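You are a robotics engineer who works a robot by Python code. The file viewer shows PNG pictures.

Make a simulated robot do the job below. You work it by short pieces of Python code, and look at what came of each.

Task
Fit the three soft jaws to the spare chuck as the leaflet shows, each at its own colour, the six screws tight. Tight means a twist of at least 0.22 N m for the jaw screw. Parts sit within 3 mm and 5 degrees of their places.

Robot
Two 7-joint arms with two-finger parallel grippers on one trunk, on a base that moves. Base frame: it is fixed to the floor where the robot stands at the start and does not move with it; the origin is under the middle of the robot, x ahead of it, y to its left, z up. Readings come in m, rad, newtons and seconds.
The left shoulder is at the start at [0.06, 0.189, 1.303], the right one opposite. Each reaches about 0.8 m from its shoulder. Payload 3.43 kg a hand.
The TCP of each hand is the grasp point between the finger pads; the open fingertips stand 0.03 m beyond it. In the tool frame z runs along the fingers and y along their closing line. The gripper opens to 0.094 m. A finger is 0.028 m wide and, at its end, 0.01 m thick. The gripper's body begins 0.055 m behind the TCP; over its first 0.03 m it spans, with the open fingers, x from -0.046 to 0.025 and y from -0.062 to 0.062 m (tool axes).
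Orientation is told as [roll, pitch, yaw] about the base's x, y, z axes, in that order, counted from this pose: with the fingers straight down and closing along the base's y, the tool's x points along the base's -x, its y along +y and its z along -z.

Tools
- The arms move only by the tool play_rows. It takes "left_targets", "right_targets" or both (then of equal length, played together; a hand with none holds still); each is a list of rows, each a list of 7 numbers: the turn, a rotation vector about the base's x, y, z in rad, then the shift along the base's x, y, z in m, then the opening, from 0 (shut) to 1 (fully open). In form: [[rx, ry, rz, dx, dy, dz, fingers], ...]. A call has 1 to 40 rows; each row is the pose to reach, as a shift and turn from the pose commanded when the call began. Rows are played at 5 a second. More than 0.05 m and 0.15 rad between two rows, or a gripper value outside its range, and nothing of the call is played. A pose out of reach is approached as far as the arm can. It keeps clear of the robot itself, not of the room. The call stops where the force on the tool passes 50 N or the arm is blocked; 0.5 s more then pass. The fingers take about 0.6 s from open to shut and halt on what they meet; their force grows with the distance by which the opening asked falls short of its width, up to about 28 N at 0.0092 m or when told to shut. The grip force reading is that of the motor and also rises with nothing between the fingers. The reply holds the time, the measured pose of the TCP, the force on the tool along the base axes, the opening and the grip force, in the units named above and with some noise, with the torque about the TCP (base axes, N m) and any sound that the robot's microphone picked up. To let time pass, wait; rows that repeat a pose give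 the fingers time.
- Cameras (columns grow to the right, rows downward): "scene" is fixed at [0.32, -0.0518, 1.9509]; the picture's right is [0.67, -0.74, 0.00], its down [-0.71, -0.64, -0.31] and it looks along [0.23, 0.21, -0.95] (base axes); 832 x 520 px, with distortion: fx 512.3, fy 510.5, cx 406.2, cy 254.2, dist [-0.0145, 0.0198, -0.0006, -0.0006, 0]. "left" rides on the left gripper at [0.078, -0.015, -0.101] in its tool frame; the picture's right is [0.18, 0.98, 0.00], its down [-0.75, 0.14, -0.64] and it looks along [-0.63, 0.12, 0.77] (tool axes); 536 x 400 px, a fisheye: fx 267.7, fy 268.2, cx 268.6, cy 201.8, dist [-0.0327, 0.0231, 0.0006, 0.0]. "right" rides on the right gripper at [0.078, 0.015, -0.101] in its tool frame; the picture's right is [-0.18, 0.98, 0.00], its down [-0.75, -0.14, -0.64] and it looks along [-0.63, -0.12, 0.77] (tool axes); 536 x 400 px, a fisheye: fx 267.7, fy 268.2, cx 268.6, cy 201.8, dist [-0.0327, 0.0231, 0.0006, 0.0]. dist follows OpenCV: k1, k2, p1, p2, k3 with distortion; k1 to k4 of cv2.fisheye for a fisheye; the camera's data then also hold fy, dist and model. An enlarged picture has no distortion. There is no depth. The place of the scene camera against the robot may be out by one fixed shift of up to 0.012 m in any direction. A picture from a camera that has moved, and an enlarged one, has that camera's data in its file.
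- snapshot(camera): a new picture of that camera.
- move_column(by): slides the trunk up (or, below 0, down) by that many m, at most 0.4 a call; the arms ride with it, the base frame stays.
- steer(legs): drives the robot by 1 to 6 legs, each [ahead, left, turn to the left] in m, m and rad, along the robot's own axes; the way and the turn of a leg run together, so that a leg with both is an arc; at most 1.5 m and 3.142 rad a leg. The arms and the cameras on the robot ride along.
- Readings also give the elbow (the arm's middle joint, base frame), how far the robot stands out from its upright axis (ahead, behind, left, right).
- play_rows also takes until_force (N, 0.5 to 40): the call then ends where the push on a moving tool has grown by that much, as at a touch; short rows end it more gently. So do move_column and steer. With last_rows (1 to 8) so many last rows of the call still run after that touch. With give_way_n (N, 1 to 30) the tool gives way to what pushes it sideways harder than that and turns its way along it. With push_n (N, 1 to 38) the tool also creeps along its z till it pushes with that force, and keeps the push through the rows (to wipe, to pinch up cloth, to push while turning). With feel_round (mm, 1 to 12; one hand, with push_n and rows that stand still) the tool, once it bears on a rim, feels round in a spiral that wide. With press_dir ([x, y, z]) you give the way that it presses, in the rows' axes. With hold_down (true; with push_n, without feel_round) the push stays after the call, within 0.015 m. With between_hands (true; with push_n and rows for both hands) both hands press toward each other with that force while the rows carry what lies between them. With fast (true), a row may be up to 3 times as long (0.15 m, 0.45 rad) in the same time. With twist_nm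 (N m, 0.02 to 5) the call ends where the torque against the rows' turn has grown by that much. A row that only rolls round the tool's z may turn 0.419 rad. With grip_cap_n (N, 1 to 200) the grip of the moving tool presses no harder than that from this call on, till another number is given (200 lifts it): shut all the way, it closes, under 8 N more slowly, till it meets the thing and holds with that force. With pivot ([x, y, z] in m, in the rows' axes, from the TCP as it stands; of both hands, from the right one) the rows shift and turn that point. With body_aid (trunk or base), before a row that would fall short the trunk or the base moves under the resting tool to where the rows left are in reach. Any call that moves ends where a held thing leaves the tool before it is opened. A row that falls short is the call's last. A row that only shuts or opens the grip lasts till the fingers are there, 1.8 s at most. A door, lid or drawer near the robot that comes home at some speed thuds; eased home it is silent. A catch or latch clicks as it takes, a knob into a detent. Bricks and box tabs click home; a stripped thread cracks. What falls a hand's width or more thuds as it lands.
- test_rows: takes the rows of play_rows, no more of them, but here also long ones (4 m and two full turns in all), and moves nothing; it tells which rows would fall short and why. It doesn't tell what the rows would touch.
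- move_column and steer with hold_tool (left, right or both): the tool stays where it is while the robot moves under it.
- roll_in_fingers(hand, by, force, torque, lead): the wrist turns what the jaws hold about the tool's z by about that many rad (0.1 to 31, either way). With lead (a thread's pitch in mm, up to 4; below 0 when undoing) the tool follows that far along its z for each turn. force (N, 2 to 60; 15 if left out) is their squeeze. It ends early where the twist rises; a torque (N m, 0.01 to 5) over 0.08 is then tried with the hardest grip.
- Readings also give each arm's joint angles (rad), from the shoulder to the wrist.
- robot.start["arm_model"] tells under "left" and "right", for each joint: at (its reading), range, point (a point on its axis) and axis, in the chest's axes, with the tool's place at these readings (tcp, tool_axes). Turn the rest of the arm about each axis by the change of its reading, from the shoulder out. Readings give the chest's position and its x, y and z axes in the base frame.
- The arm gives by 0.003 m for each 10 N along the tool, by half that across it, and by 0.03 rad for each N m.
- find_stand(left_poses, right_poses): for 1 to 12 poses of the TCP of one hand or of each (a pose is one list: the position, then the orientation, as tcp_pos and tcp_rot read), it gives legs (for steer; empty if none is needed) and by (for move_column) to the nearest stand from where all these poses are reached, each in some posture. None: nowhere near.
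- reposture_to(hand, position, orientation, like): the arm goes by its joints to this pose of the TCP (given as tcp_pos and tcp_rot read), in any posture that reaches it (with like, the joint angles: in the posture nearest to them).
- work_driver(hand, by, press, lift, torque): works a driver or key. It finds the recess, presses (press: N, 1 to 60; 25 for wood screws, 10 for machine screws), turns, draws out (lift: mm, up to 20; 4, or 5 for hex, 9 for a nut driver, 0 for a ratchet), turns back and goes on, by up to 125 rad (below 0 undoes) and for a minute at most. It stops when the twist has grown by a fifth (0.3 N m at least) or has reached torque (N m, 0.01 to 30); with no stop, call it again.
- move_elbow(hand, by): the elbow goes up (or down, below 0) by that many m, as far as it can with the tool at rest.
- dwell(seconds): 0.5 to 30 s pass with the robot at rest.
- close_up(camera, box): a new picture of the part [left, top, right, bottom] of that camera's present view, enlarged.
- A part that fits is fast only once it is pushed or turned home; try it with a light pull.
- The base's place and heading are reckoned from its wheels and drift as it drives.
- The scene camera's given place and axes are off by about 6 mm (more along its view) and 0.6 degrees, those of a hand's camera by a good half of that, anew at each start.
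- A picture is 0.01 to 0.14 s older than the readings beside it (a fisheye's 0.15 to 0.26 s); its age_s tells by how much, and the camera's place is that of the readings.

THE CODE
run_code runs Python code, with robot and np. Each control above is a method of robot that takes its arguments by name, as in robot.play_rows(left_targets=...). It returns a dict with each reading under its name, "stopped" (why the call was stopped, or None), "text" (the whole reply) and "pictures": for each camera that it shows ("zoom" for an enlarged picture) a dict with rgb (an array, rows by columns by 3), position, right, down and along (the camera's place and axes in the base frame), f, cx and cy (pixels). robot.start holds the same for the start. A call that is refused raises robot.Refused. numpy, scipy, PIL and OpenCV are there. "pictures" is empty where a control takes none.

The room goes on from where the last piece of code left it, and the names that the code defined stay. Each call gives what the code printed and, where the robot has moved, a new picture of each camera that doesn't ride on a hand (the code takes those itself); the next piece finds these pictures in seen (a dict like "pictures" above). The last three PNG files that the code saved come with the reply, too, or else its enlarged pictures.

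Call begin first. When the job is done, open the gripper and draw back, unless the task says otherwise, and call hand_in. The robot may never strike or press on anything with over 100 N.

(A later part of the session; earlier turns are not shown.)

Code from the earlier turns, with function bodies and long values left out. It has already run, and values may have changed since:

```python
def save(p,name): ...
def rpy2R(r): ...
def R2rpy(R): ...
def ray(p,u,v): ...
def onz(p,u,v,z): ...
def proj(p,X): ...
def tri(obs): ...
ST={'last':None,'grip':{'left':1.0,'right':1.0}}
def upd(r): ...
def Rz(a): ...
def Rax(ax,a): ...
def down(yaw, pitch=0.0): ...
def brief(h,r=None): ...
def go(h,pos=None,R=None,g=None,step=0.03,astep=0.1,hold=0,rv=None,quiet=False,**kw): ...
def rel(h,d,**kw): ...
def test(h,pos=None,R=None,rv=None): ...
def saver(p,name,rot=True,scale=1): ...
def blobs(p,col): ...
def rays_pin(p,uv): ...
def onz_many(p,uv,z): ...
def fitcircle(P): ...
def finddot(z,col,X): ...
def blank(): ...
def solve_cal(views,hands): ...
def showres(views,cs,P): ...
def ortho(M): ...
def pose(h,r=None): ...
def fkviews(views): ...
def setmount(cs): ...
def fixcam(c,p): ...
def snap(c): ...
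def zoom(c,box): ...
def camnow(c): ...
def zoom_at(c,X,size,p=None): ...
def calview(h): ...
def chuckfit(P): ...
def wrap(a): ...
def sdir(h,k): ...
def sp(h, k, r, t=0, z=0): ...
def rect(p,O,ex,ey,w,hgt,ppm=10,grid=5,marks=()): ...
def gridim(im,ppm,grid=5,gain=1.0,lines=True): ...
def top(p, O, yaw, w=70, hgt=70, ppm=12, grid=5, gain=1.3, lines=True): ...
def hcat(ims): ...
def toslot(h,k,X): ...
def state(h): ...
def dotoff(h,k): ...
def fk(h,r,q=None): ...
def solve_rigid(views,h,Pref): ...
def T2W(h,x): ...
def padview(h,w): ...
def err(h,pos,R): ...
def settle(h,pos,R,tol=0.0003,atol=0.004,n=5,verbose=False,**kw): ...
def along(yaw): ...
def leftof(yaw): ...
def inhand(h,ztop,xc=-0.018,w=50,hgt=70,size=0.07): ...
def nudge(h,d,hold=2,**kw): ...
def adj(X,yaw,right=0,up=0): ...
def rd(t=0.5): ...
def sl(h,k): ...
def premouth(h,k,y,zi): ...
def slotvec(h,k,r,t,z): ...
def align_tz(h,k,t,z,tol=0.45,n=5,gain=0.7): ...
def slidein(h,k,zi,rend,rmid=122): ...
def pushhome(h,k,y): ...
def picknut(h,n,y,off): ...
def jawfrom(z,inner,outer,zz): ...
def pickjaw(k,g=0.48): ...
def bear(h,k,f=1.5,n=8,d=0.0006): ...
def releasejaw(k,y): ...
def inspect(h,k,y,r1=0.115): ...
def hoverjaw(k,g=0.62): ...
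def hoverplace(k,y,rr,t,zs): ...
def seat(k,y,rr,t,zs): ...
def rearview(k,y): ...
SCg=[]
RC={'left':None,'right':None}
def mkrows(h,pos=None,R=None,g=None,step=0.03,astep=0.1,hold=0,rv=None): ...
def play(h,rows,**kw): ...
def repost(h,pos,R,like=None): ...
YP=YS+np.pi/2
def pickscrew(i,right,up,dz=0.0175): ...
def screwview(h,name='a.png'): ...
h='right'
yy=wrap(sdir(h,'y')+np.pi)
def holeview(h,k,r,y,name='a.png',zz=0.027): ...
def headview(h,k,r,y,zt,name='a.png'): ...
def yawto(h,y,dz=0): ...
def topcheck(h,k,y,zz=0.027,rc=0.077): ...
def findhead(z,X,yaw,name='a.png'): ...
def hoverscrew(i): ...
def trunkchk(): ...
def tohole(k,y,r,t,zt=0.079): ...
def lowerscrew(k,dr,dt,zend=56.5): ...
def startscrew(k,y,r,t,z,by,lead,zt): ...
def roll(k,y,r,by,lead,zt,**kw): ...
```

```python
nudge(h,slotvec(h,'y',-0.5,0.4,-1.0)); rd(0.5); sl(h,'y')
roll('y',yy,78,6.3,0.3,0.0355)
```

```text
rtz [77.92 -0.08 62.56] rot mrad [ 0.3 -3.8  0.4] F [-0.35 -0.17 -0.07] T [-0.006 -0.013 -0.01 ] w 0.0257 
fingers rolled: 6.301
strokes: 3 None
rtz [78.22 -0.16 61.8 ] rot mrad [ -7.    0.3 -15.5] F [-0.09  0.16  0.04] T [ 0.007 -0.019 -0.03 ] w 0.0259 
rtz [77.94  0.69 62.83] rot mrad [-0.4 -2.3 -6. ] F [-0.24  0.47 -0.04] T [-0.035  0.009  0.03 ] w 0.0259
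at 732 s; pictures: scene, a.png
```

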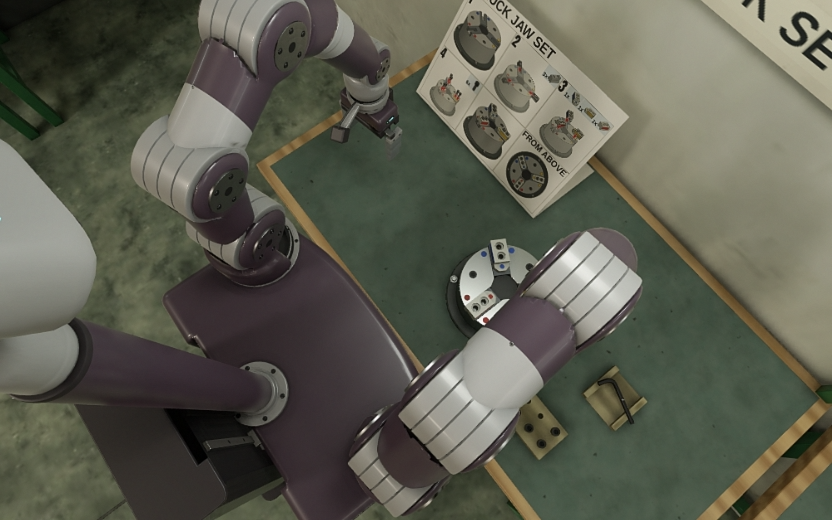

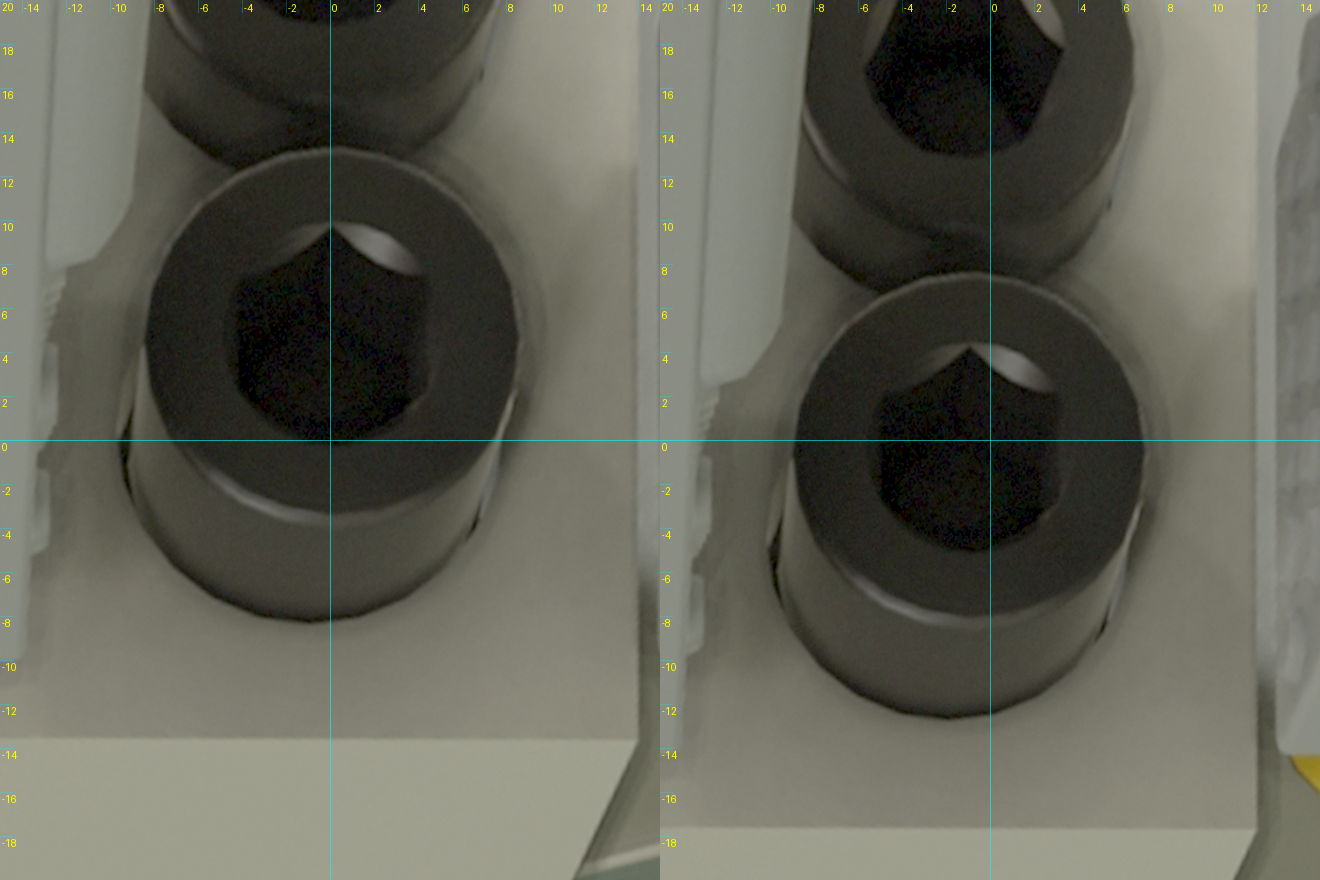

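```python
def leave(k,y):
    h='right'; rel(h,[0,0,0.012],step=0.004); rel(h,[0,0,0.05])
    p,R=pose(h)
    yawto(h,YP)
    q=list(ST['last']['right_joint angles']); q[4]=0
    repost(h,[0.60,-0.14,1.10],down(YP),q); rd()
def fetch(i):
    o=hoverscrew(i); X=SCg[i]
    z=zoom_at('right',X,0.05); o=findhead(z,X,YP,'b.png'); print('trunk',trunkchk())
    if np.abs(o).max()>3.5: print('CHECK'); return False
    return pickscrew(i,o[0],o[1],dz=0.0212) is not None
leave('y',yy); ok=fetch(3)
```

```text
repost [-0.056, 0.197, 0.578, 1.901, 0.002, 0.464, -1.531] None
tcp rel [ 1.49  0.3  36.65] [0.576, 0.522, 0.799, 1.761, -0.019, 0.059, -2.142] [-0.859, 0.131]
head at [0.34 0.05] free fit [ 0.34 -0.07  8.09] score 0.5
head at [0.34 0.05] free fit [ 0.34 -0.07  8.09] score 0.5
trunk -0.6
[ 0.22 -0.37 -2.97]
right pos [ 0.4897 -0.2996  0.9406] rot [ 0.005 -0.002  1.386] F [-0.6, 0.8, 0.3] [-0.07, -0.69, 0.13] T [-0.02, 0.01, 0.0] w 0.0154 gf 27.5 stop None
right pos [ 0.4903 -0.2983  0.9708] rot [0.005 0.    1.386] F [-0.3, -0.4, -1.2] [-0.17, -0.07, 0.06] T [0.05, -0.02, -0.03] w 0.0154 gf 27.8 stop None
at 754 s; pictures: scene, b.png, a.png
```

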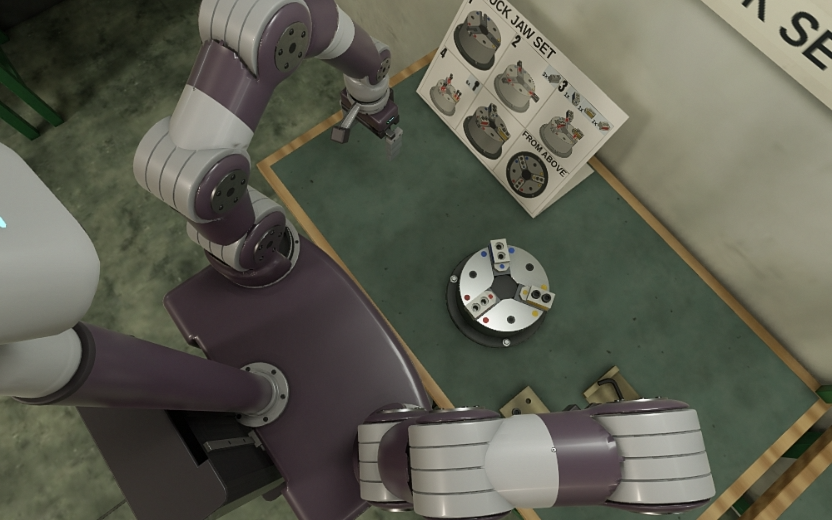

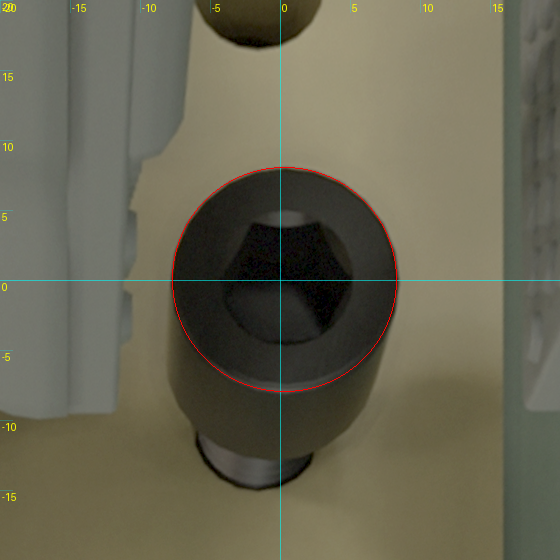

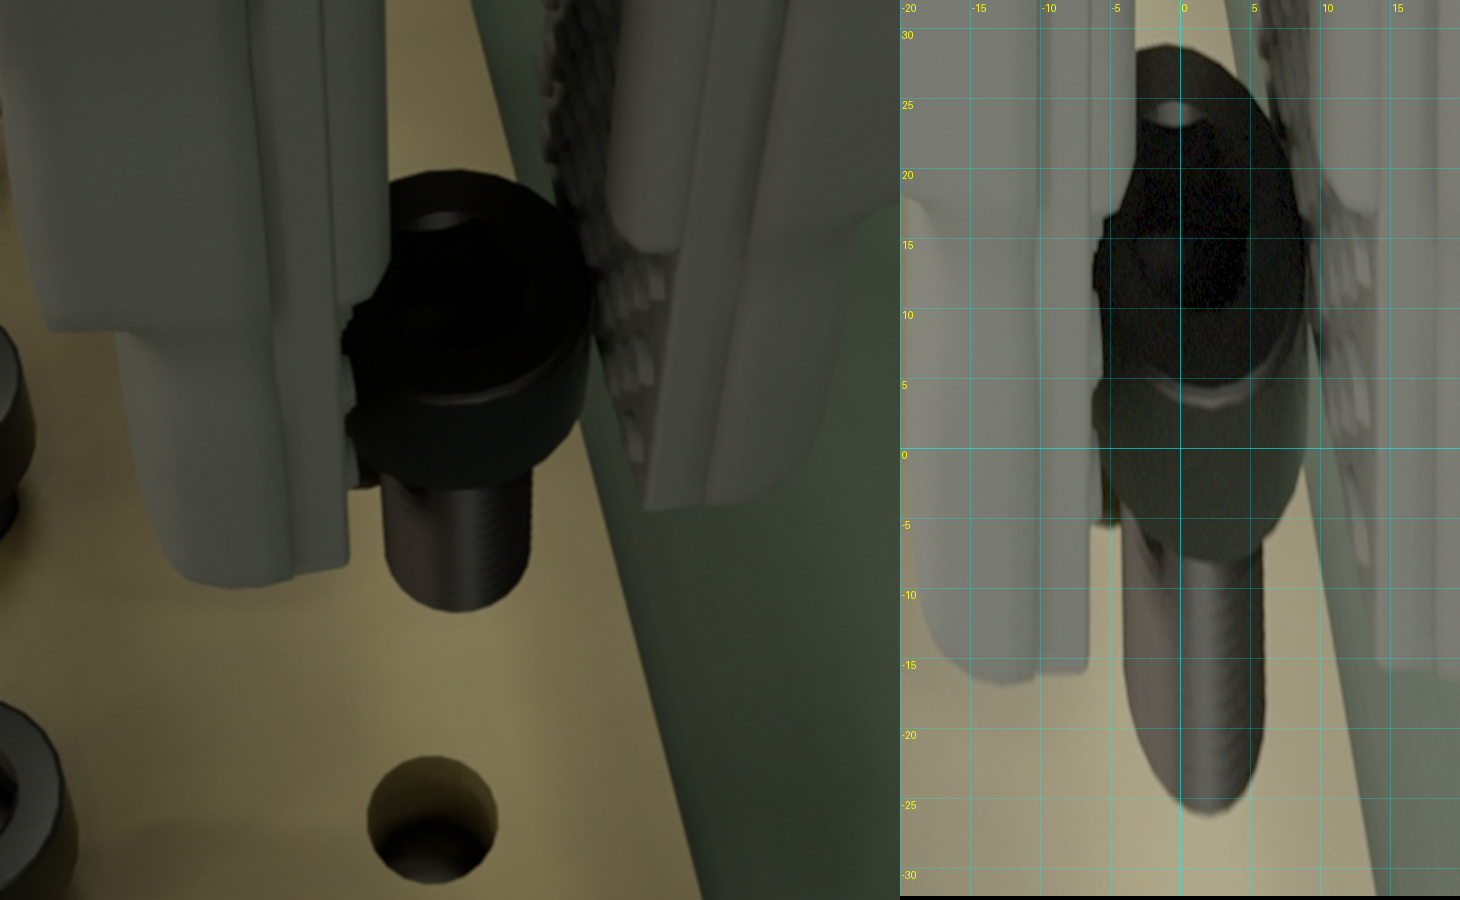

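```python
print(trunkchk(),ST['last']['trunk travel left (down, up)'],ST['last']['chest position'])
_fk0=fk
def fk(h,r,q=None):
    p,R=_fk0(h,r,q); d=r['chest position'][2]-(1.3035-(r['trunk travel left (down, up)'][1]-0.115))+0.0007
    if abs(d)>0.0018: p=p+[0,0,d]
    return p,R
yb=wrap(sdir(h,'b')+np.pi)
def tohole(k,y,r,t,zt=0.079):
    h='right'
    go(h,[0.55,-0.22,1.10],down(YP))
    if abs(y-YP)>2.5: go(h,[0.62,-0.08,1.10],down(-0.5),astep=0.14)
    go(h,sp(h,k,r,t,0.125),down(y),hold=1,astep=0.14)
    go(h,sp(h,k,r,t,0.092),down(y),step=0.008,hold=2); rd(0.5); sl(h,k)
    go(h,sp(h,k,r,t,zt),down(y),step=0.002,hold=2,until_force=3); rd(0.6); sl(h,k); print(trunkchk(),ST['last']['right_joint angles'])
tohole('b',yb,0.0559,0.0001)
z=holeview(h,'b',0.057,yb)
```

```text
-5.0 [-0.859, 0.131] [0.2622, 0.1009, 1.2825]
rtz [54.68 -0.8  91.94] rot mrad [ 1.4 -0.8  3.7] F [-0.11 -0.34 -0.2 ] T [-0.021 -0.009  0.01 ] w 0.0154 
rtz [56.33  0.71 78.64] rot mrad [ 1.8 -3.  -1.6] F [ 0.24  0.44 -0.3 ] T [-0.015  0.013 -0.03 ] w 0.0154 
-4.0 [-0.417, 0.489, 0.555, 1.571, 0.0, 0.529, 2.499]
at 767 s; pictures: scene, a.png
```

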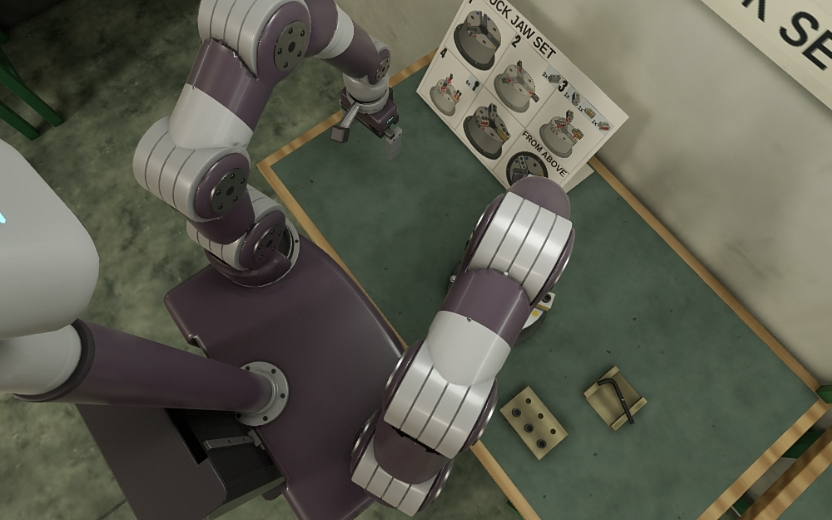

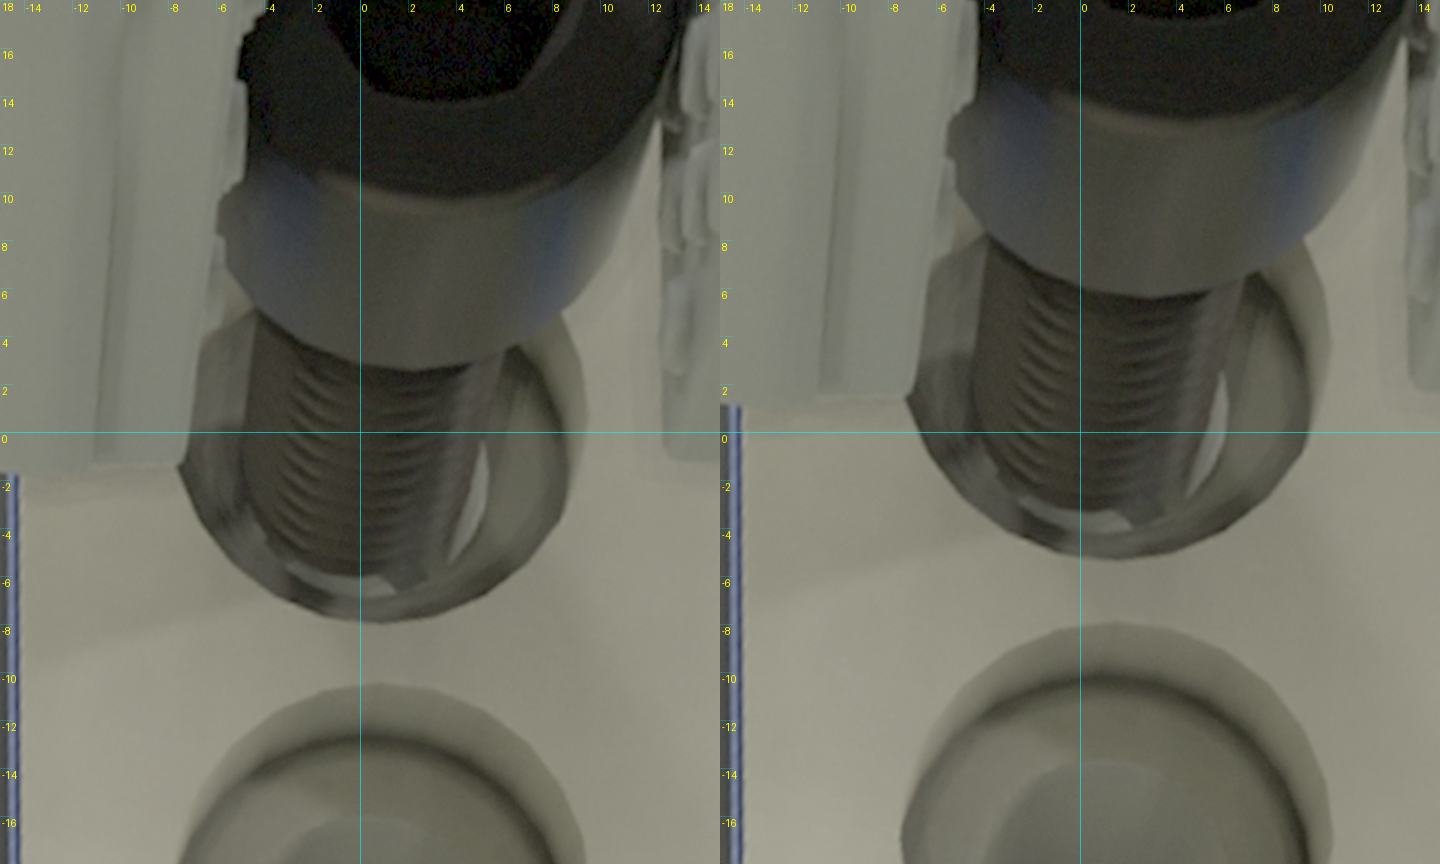

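```python
lowerscrew('b',-0.85,-0.65)
z=holeview(h,'b',0.057,yb)
```

```text
rtz [56.31 -0.28 71.69] rot mrad [ 0.6 -1.4 -3.6] F [-0.17 -0.13 -0.22] T [-0.012 -0.029  0.01 ] w 0.0154 
STOPPED stopped in row 18 (right hand): the force on the tool changed by as much as was asked; the commanded pose now lies on the row's line, as far along as the tool got
rtz [56.81 -0.73 61.56] rot mrad [ 0.1 -0.6 -1.6] F [0.06 0.09 0.12] T [-0.038  0.032 -0.02 ] w 0.0154
at 775 s; pictures: scene, a.png
```

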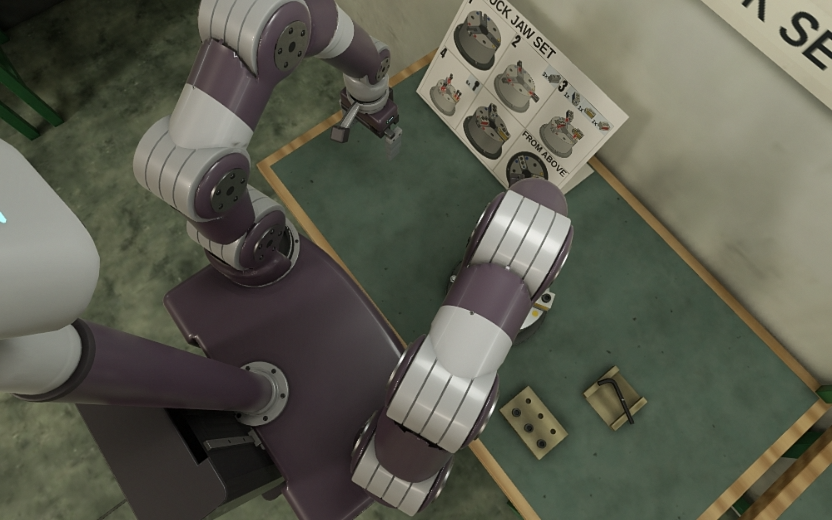

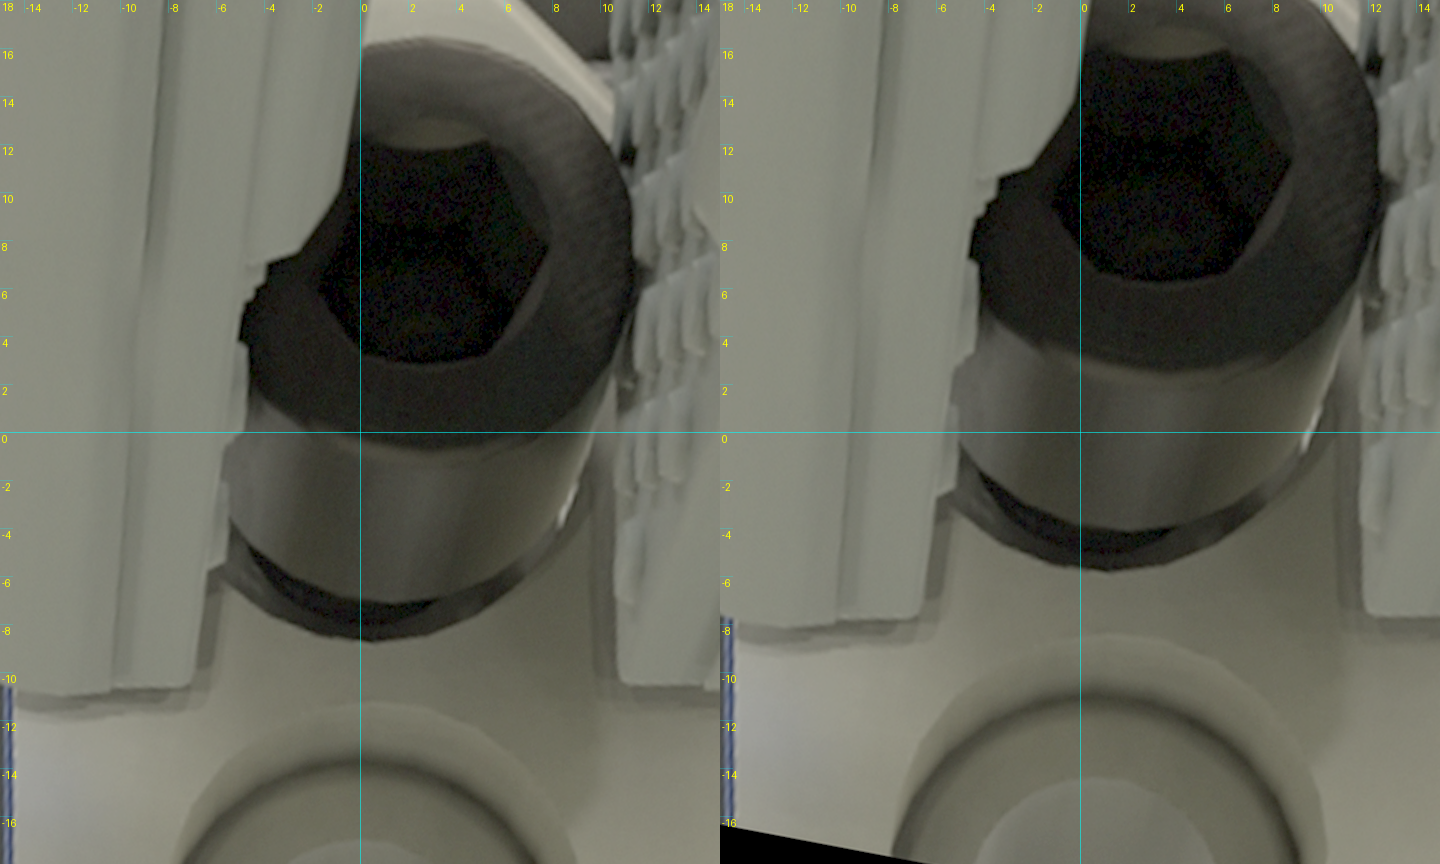

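```python
go(h,g=0.27,hold=3); rd(0.6); sl(h,'b')
z=headview(h,'b',0.057,yb,0.038)
```

```text
rtz [56.72  0.27 61.44] rot mrad [-0.2 -1.9 -3.9] F [-0.24  0.07  0.09] T [-0.024  0.034  0.01 ] w 0.0253
at 777 s; pictures: scene, a.png
```

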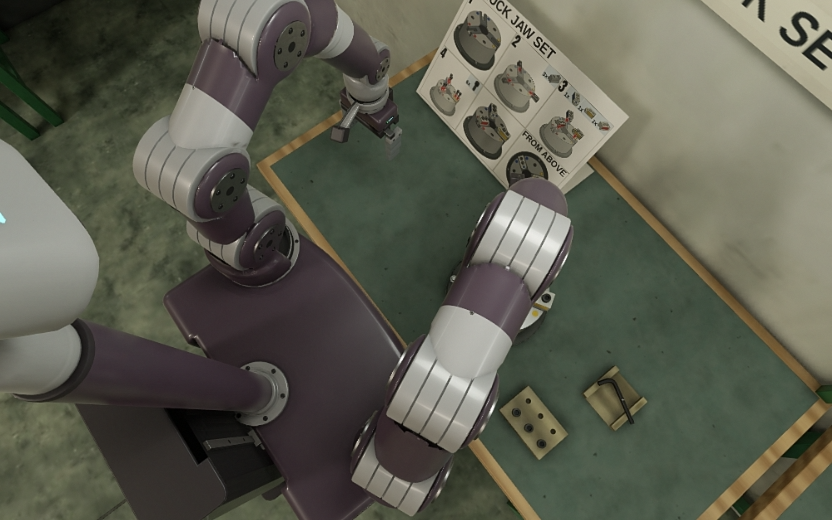

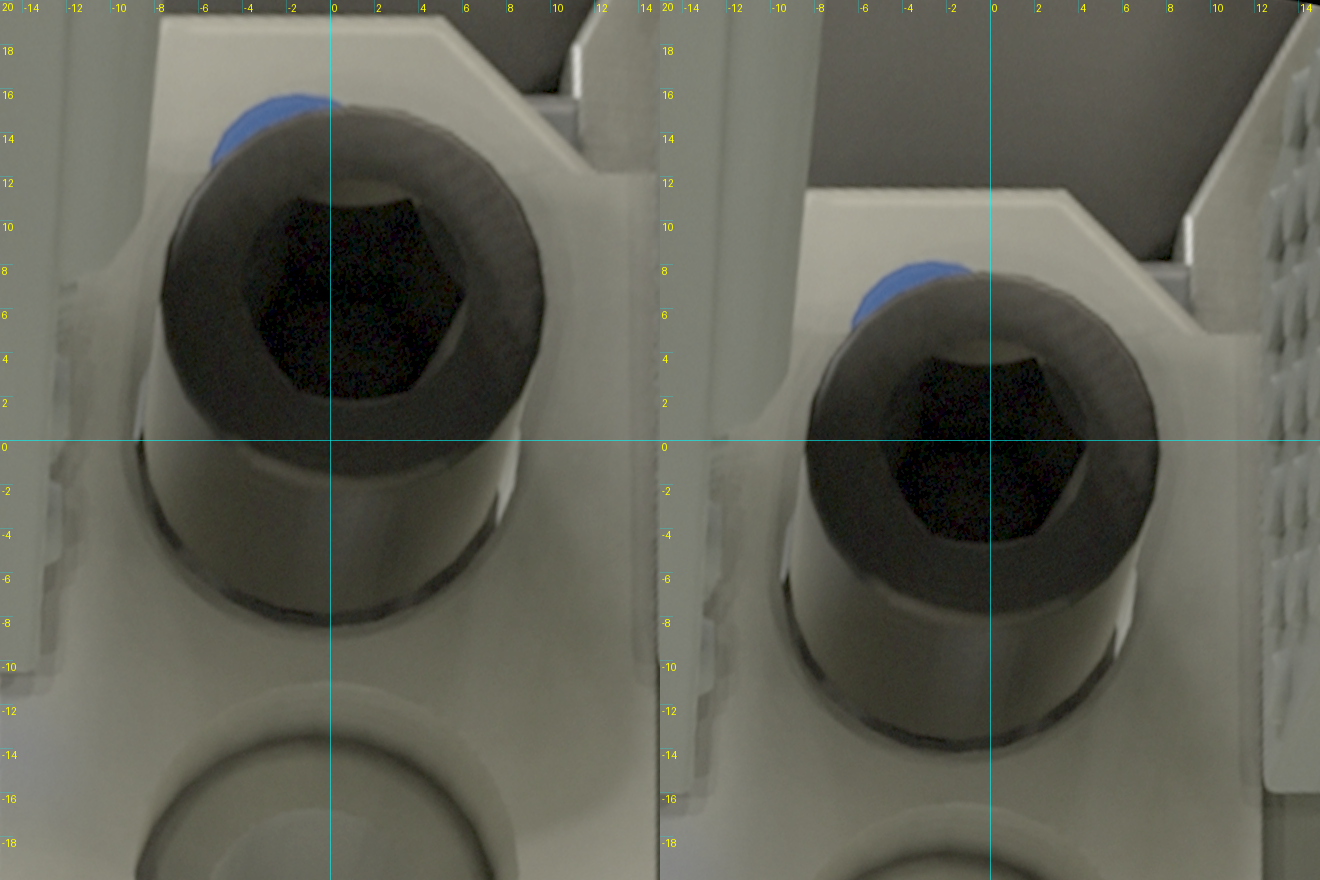

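```python
startscrew('b',yb,56.2,0.6,60.0,0,0,0.038)
roll('b',yb,57,15.7,1.0,0.0345)
```

```text
rtz [56.38  1.03 60.79] rot mrad [-0.1 -2.  -3.9] F [0.21 0.14 0.06] T [0.006 0.008 0.01 ] w 0.0253 
rtz [56.14 -0.17 59.4 ] rot mrad [ 1.  -3.5 -3.8] F [ 0.05  0.15 -0.03] T [ 0.023 -0.019  0.03 ] w 0.0253 
rtz [56.02  0.73 60.66] rot mrad [ 0.4 -2.7 -1.9] F [-0.31 -0.07 -0.33] T [-0.035 -0.01   0.01 ] w 0.0253 
rtz [56.14 -0.17 59.4 ] rot mrad [ 1.  -3.5 -1.8] F [-0.5   0.02 -0.1 ] T [-0.006 -0.008 -0.02 ] w 0.0253 
trunk -1.0
fingers rolled: 15.708
strokes: 6 None
rtz [56.31  1.17 58.4 ] rot mrad [15.2 -7.7  1.3] F [ 0.06 -0.21 -0.17] T [-0.028 -0.002  0.01 ] w 0.026 
rtz [57.18  0.83 60.92] rot mrad [14.7 -7.   2.4] F [ 0.24 -0.05 -0.26] T [-0.019 -0.023  0.04 ] w 0.026
at 838 s; pictures: scene, b.png, a.png
```

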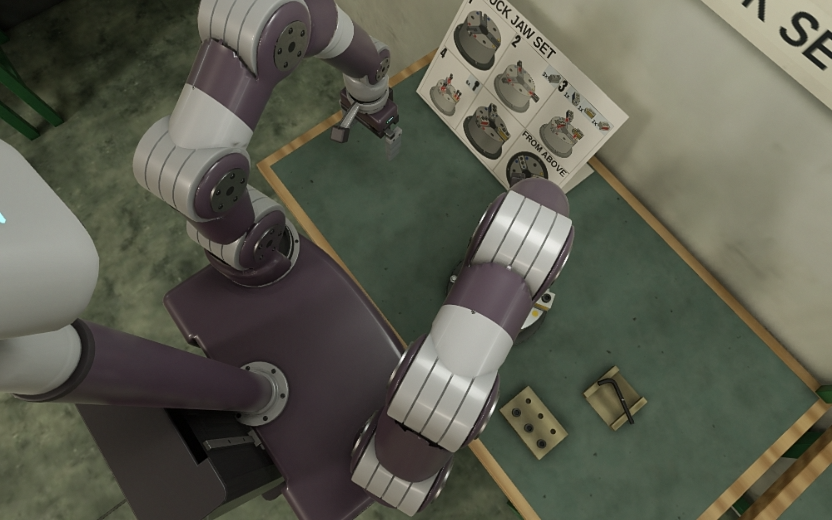

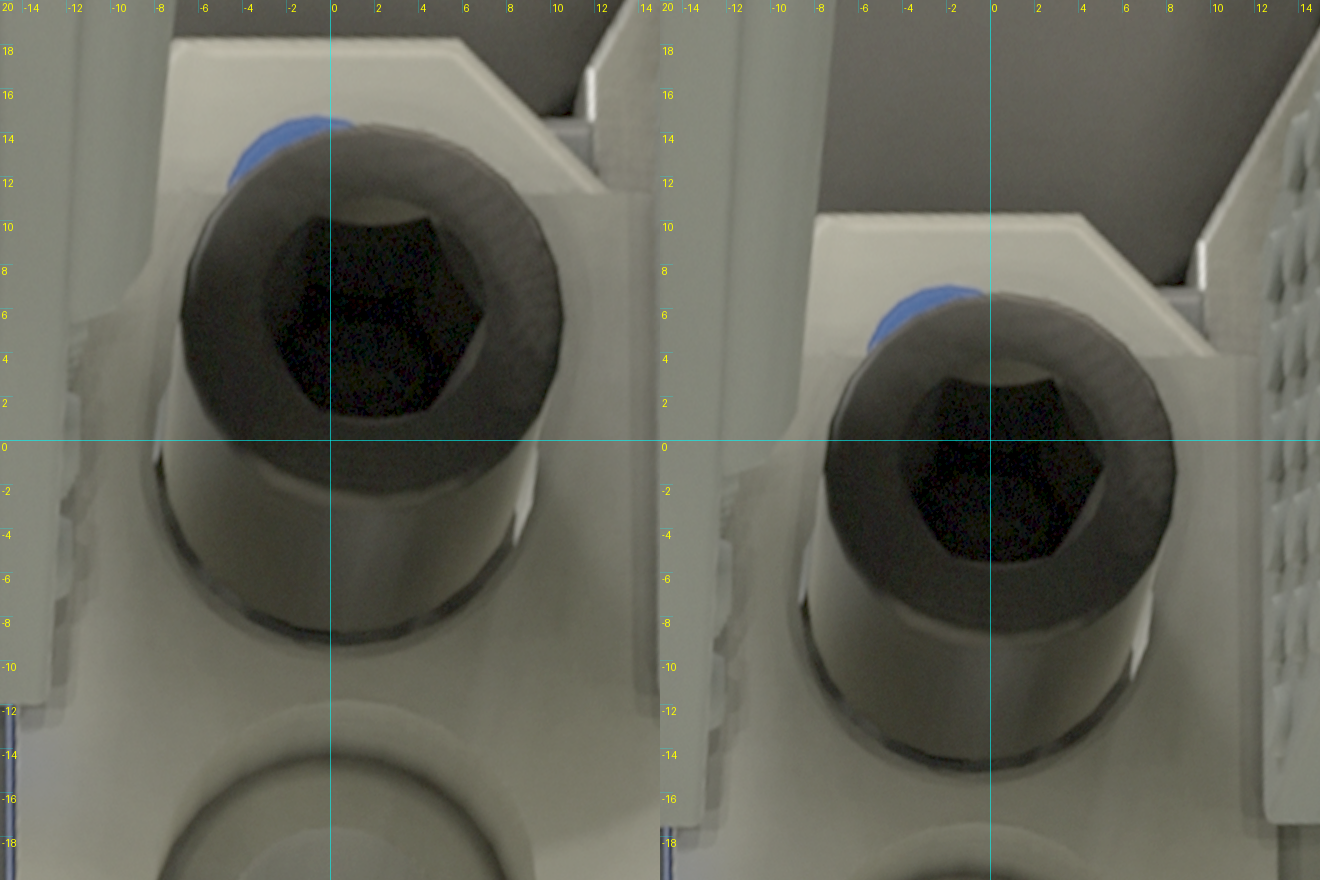

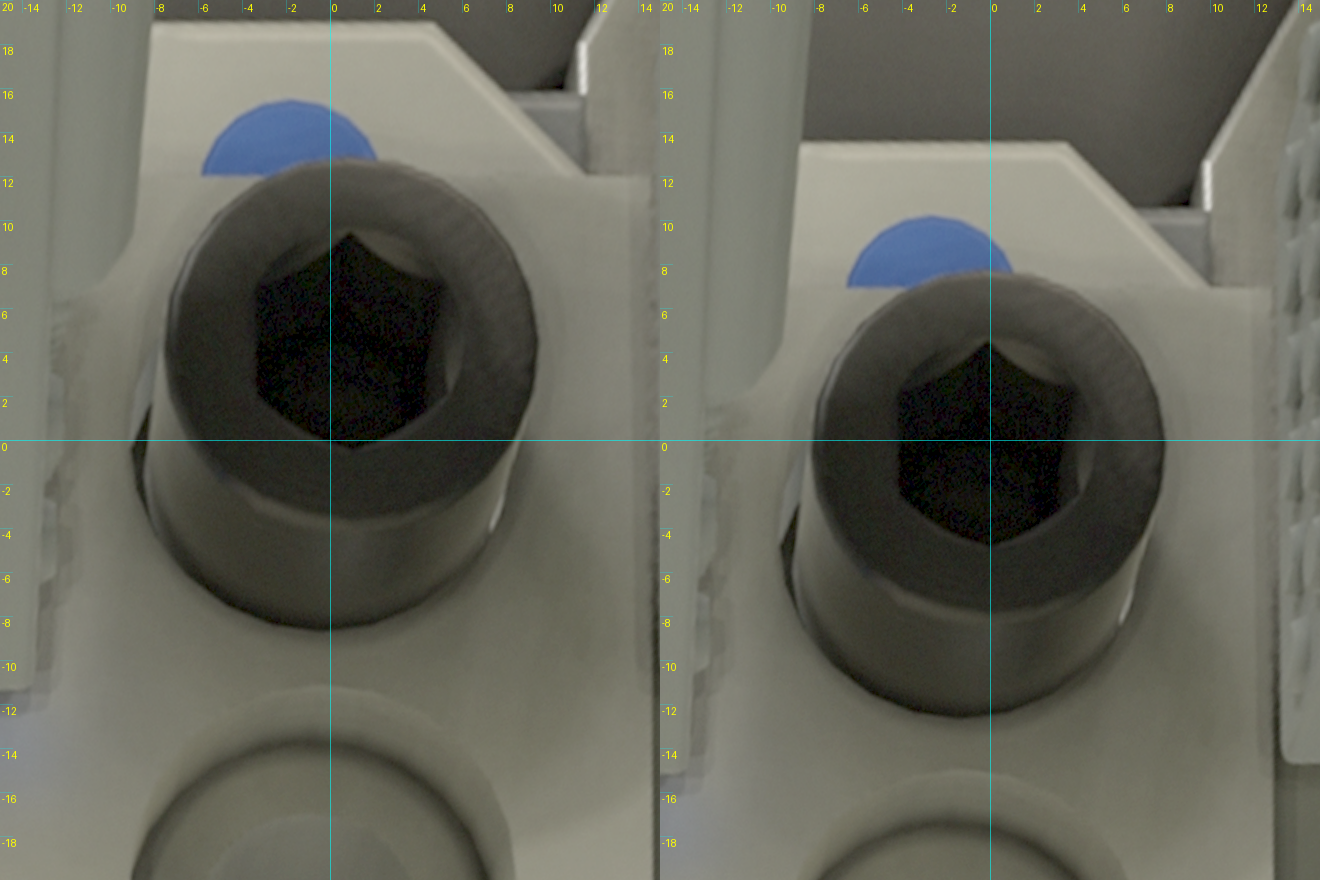

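```python
def place(k,y,r,t,z):
    h='right'
    go(h,sp(h,k,r/1000,t/1000,z/1000+0.002),down(y),step=0.002,hold=1)
    go(h,sp(h,k,r/1000,t/1000,z/1000),down(y),step=0.002,hold=2); rd(0.5); sl(h,k)
    for i in range(2):
        c=toslot(h,k,pose(h)[0]); e=np.array([r,t,z])-c
        if np.abs(e).max()<0.8: break
        nudge(h,slotvec(h,k,*(e*0.6))); rd(0.5); sl(h,k)
place('b',yb,56.3,0.5,57.6)
roll('b',yb,57,11.0,0.5,0.0325)
```

```text
rtz [55.68  0.31 56.09] rot mrad [-2.8 -3.8 -5.6] F [ 0.35 -0.22 -0.01] T [-0.002  0.028 -0.01 ] w 0.026 
rtz [55.74  1.35 57.51] rot mrad [-3.4 -3.1 -7.6] F [-0.14  0.2  -0.04] T [-0.006 -0.008  0.01 ] w 0.026 
rtz [56.62  1.02 58.3 ] rot mrad [-4.6 -1.5 -7.7] F [ 0.03 -0.08  0.28] T [-0.008  0.006  0.02 ] w 0.026 
fingers rolled: 10.996
strokes: 5 None
rtz [57.27 -0.35 55.81] rot mrad [  -5.6  -15.5 1561.9] F [0.01 0.11 0.11] T [ 0.008 -0.006 -0.06 ] w 0.0235 
rtz [57.34  0.52 57.18] rot mrad [ 11.4 -15.8   3.4] F [ 0.56 -0.03 -0.15] T [0.014 0.001 0.01 ] w 0.0256
at 888 s; pictures: scene, a.png
```

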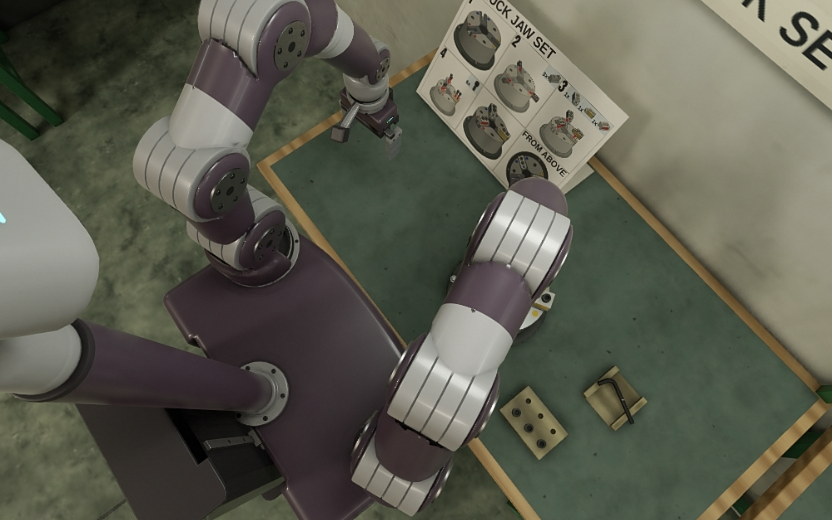

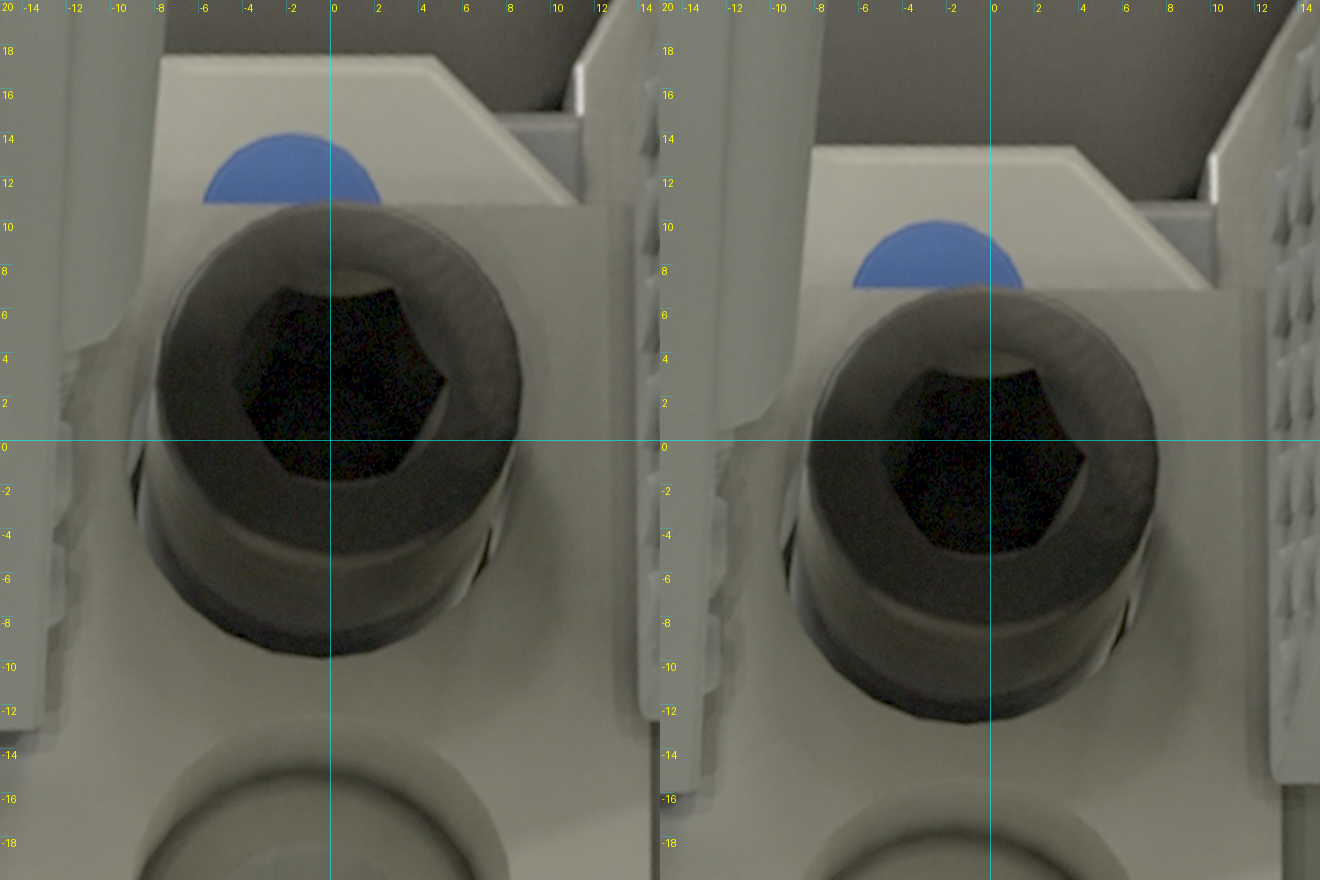

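```python
rel(h,[0,0,0.012],step=0.004)
go(h,sp(h,'b',0.10,0,0.07),down(yb),hold=2); rd(0.6); sl(h,'b')
z=zoom_at(h,sp(h,'b',0.062,0,0.03),0.05); 
hcat([top(z,sp(h,'b',0.057,0,q),yb,30,44,20,grid=2,gain=2.0,lines=False) for q in (0.027,0.0325)]).save('a.png'); print(toslot(h,'b',z['position']))
z2=topcheck(h,'b',yb)
```

```text
rtz [101.27   0.47  70.14] rot mrad [-1.2  8.2 -4.4] F [-0.31  0.02  0.34] T [-0.014 -0.001  0.02 ] w 0.0256 
[181.321   16.751  176.3823]
camera at [ 76.4971   2.5378 182.9954]
at 893 s; pictures: scene, a.png, b.png
```

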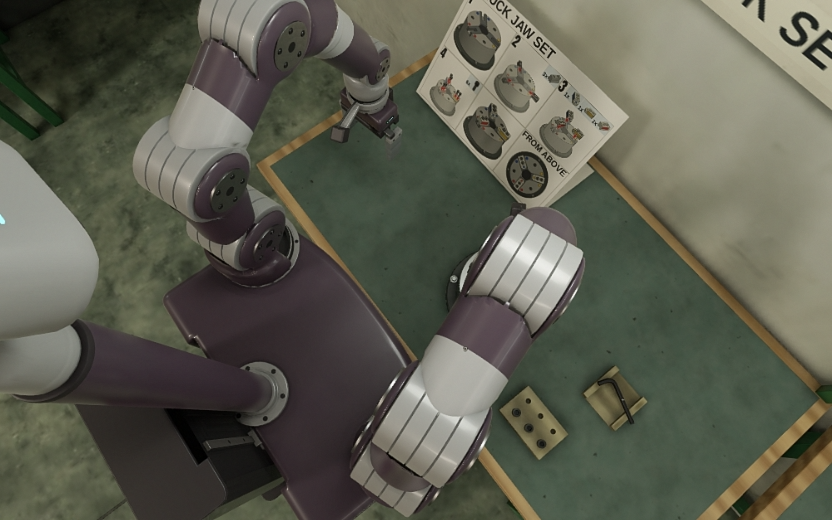

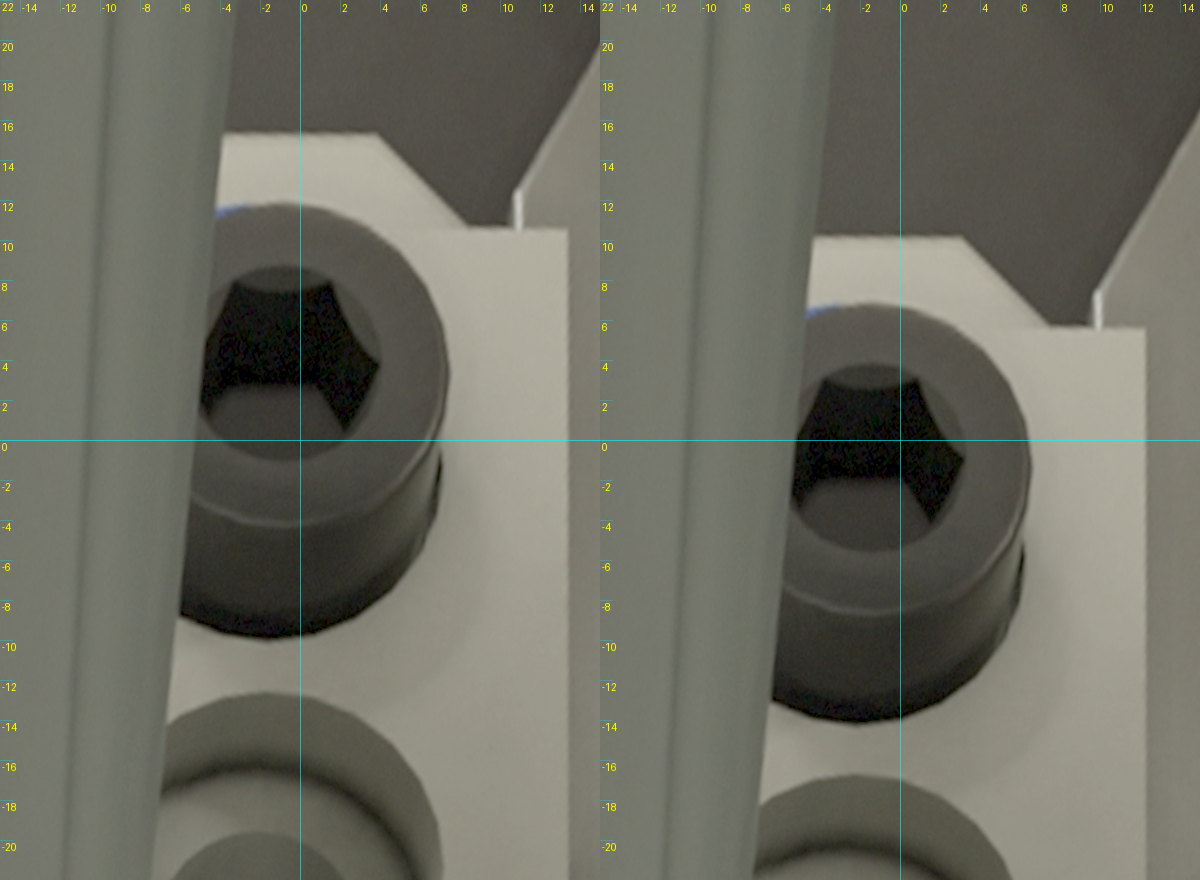

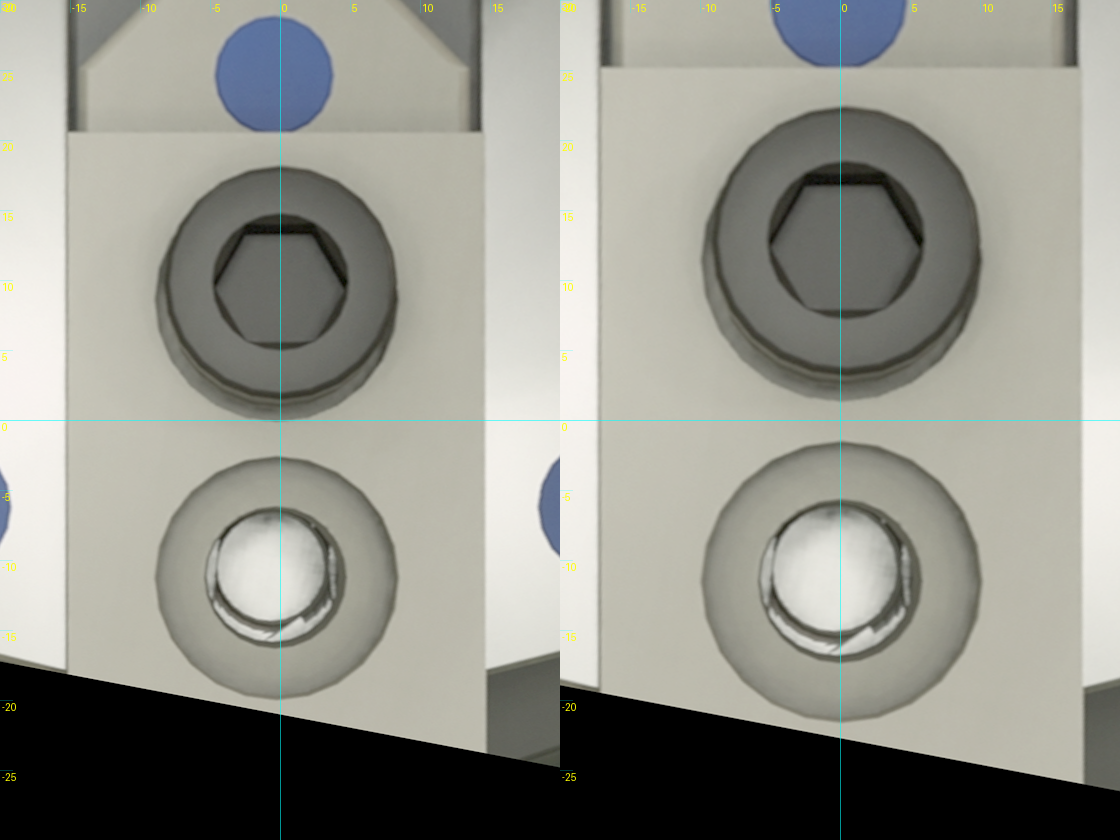

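```python
def leave(k=None,y=None,lift=True):
    h='right'
    if lift: rel(h,[0,0,0.012],step=0.004); rel(h,[0,0,0.05])
    else: rel(h,[0,0,0.03])
    y0=R2rpy(pose(h)[1])[2]
    if y0<-1: go(h,[0.62,-0.08,1.10],down(-0.5),astep=0.14)
    go(h,[0.60,-0.13,1.10],down(YP),astep=0.14)
    q=list(ST['last']['right_joint angles']); q[4]=0
    repost(h,[0.60,-0.14,1.10],down(YP),q); rd()
leave(lift=False); ok=fetch(2)
```

```text
repost [-0.054, 0.164, 0.621, 1.869, -0.003, 0.487, -1.532] None
tcp rel [ 0.21  0.7  36.85] [0.4, 0.374, 0.977, 1.904, 0.016, -0.115, -2.0] [-0.856, 0.134]
head at [ 1.22 -0.08] free fit [ 1.22 -0.18  8.08] score 0.5
head at [ 1.22 -0.08] free fit [ 1.22 -0.17  8.07] score 0.5
trunk 1.8
[-0.87  0.81 -0.1 ]
right pos [ 0.4691 -0.2223  0.9419] rot [0.005 0.    1.389] F [0.1, -0.7, 0.3] [-0.11, -0.15, -0.24] T [0.01, -0.01, 0.0] w 0.0154 gf 28.2 stop None
right pos [ 0.4697 -0.223   0.9703] rot [0.005 0.    1.389] F [-0.3, -0.3, 0.0] [-0.49, -0.04, -0.26] T [-0.01, -0.01, 0.02] w 0.0154 gf 28.4 stop None
at 918 s; pictures: scene, b.png, a.png
```

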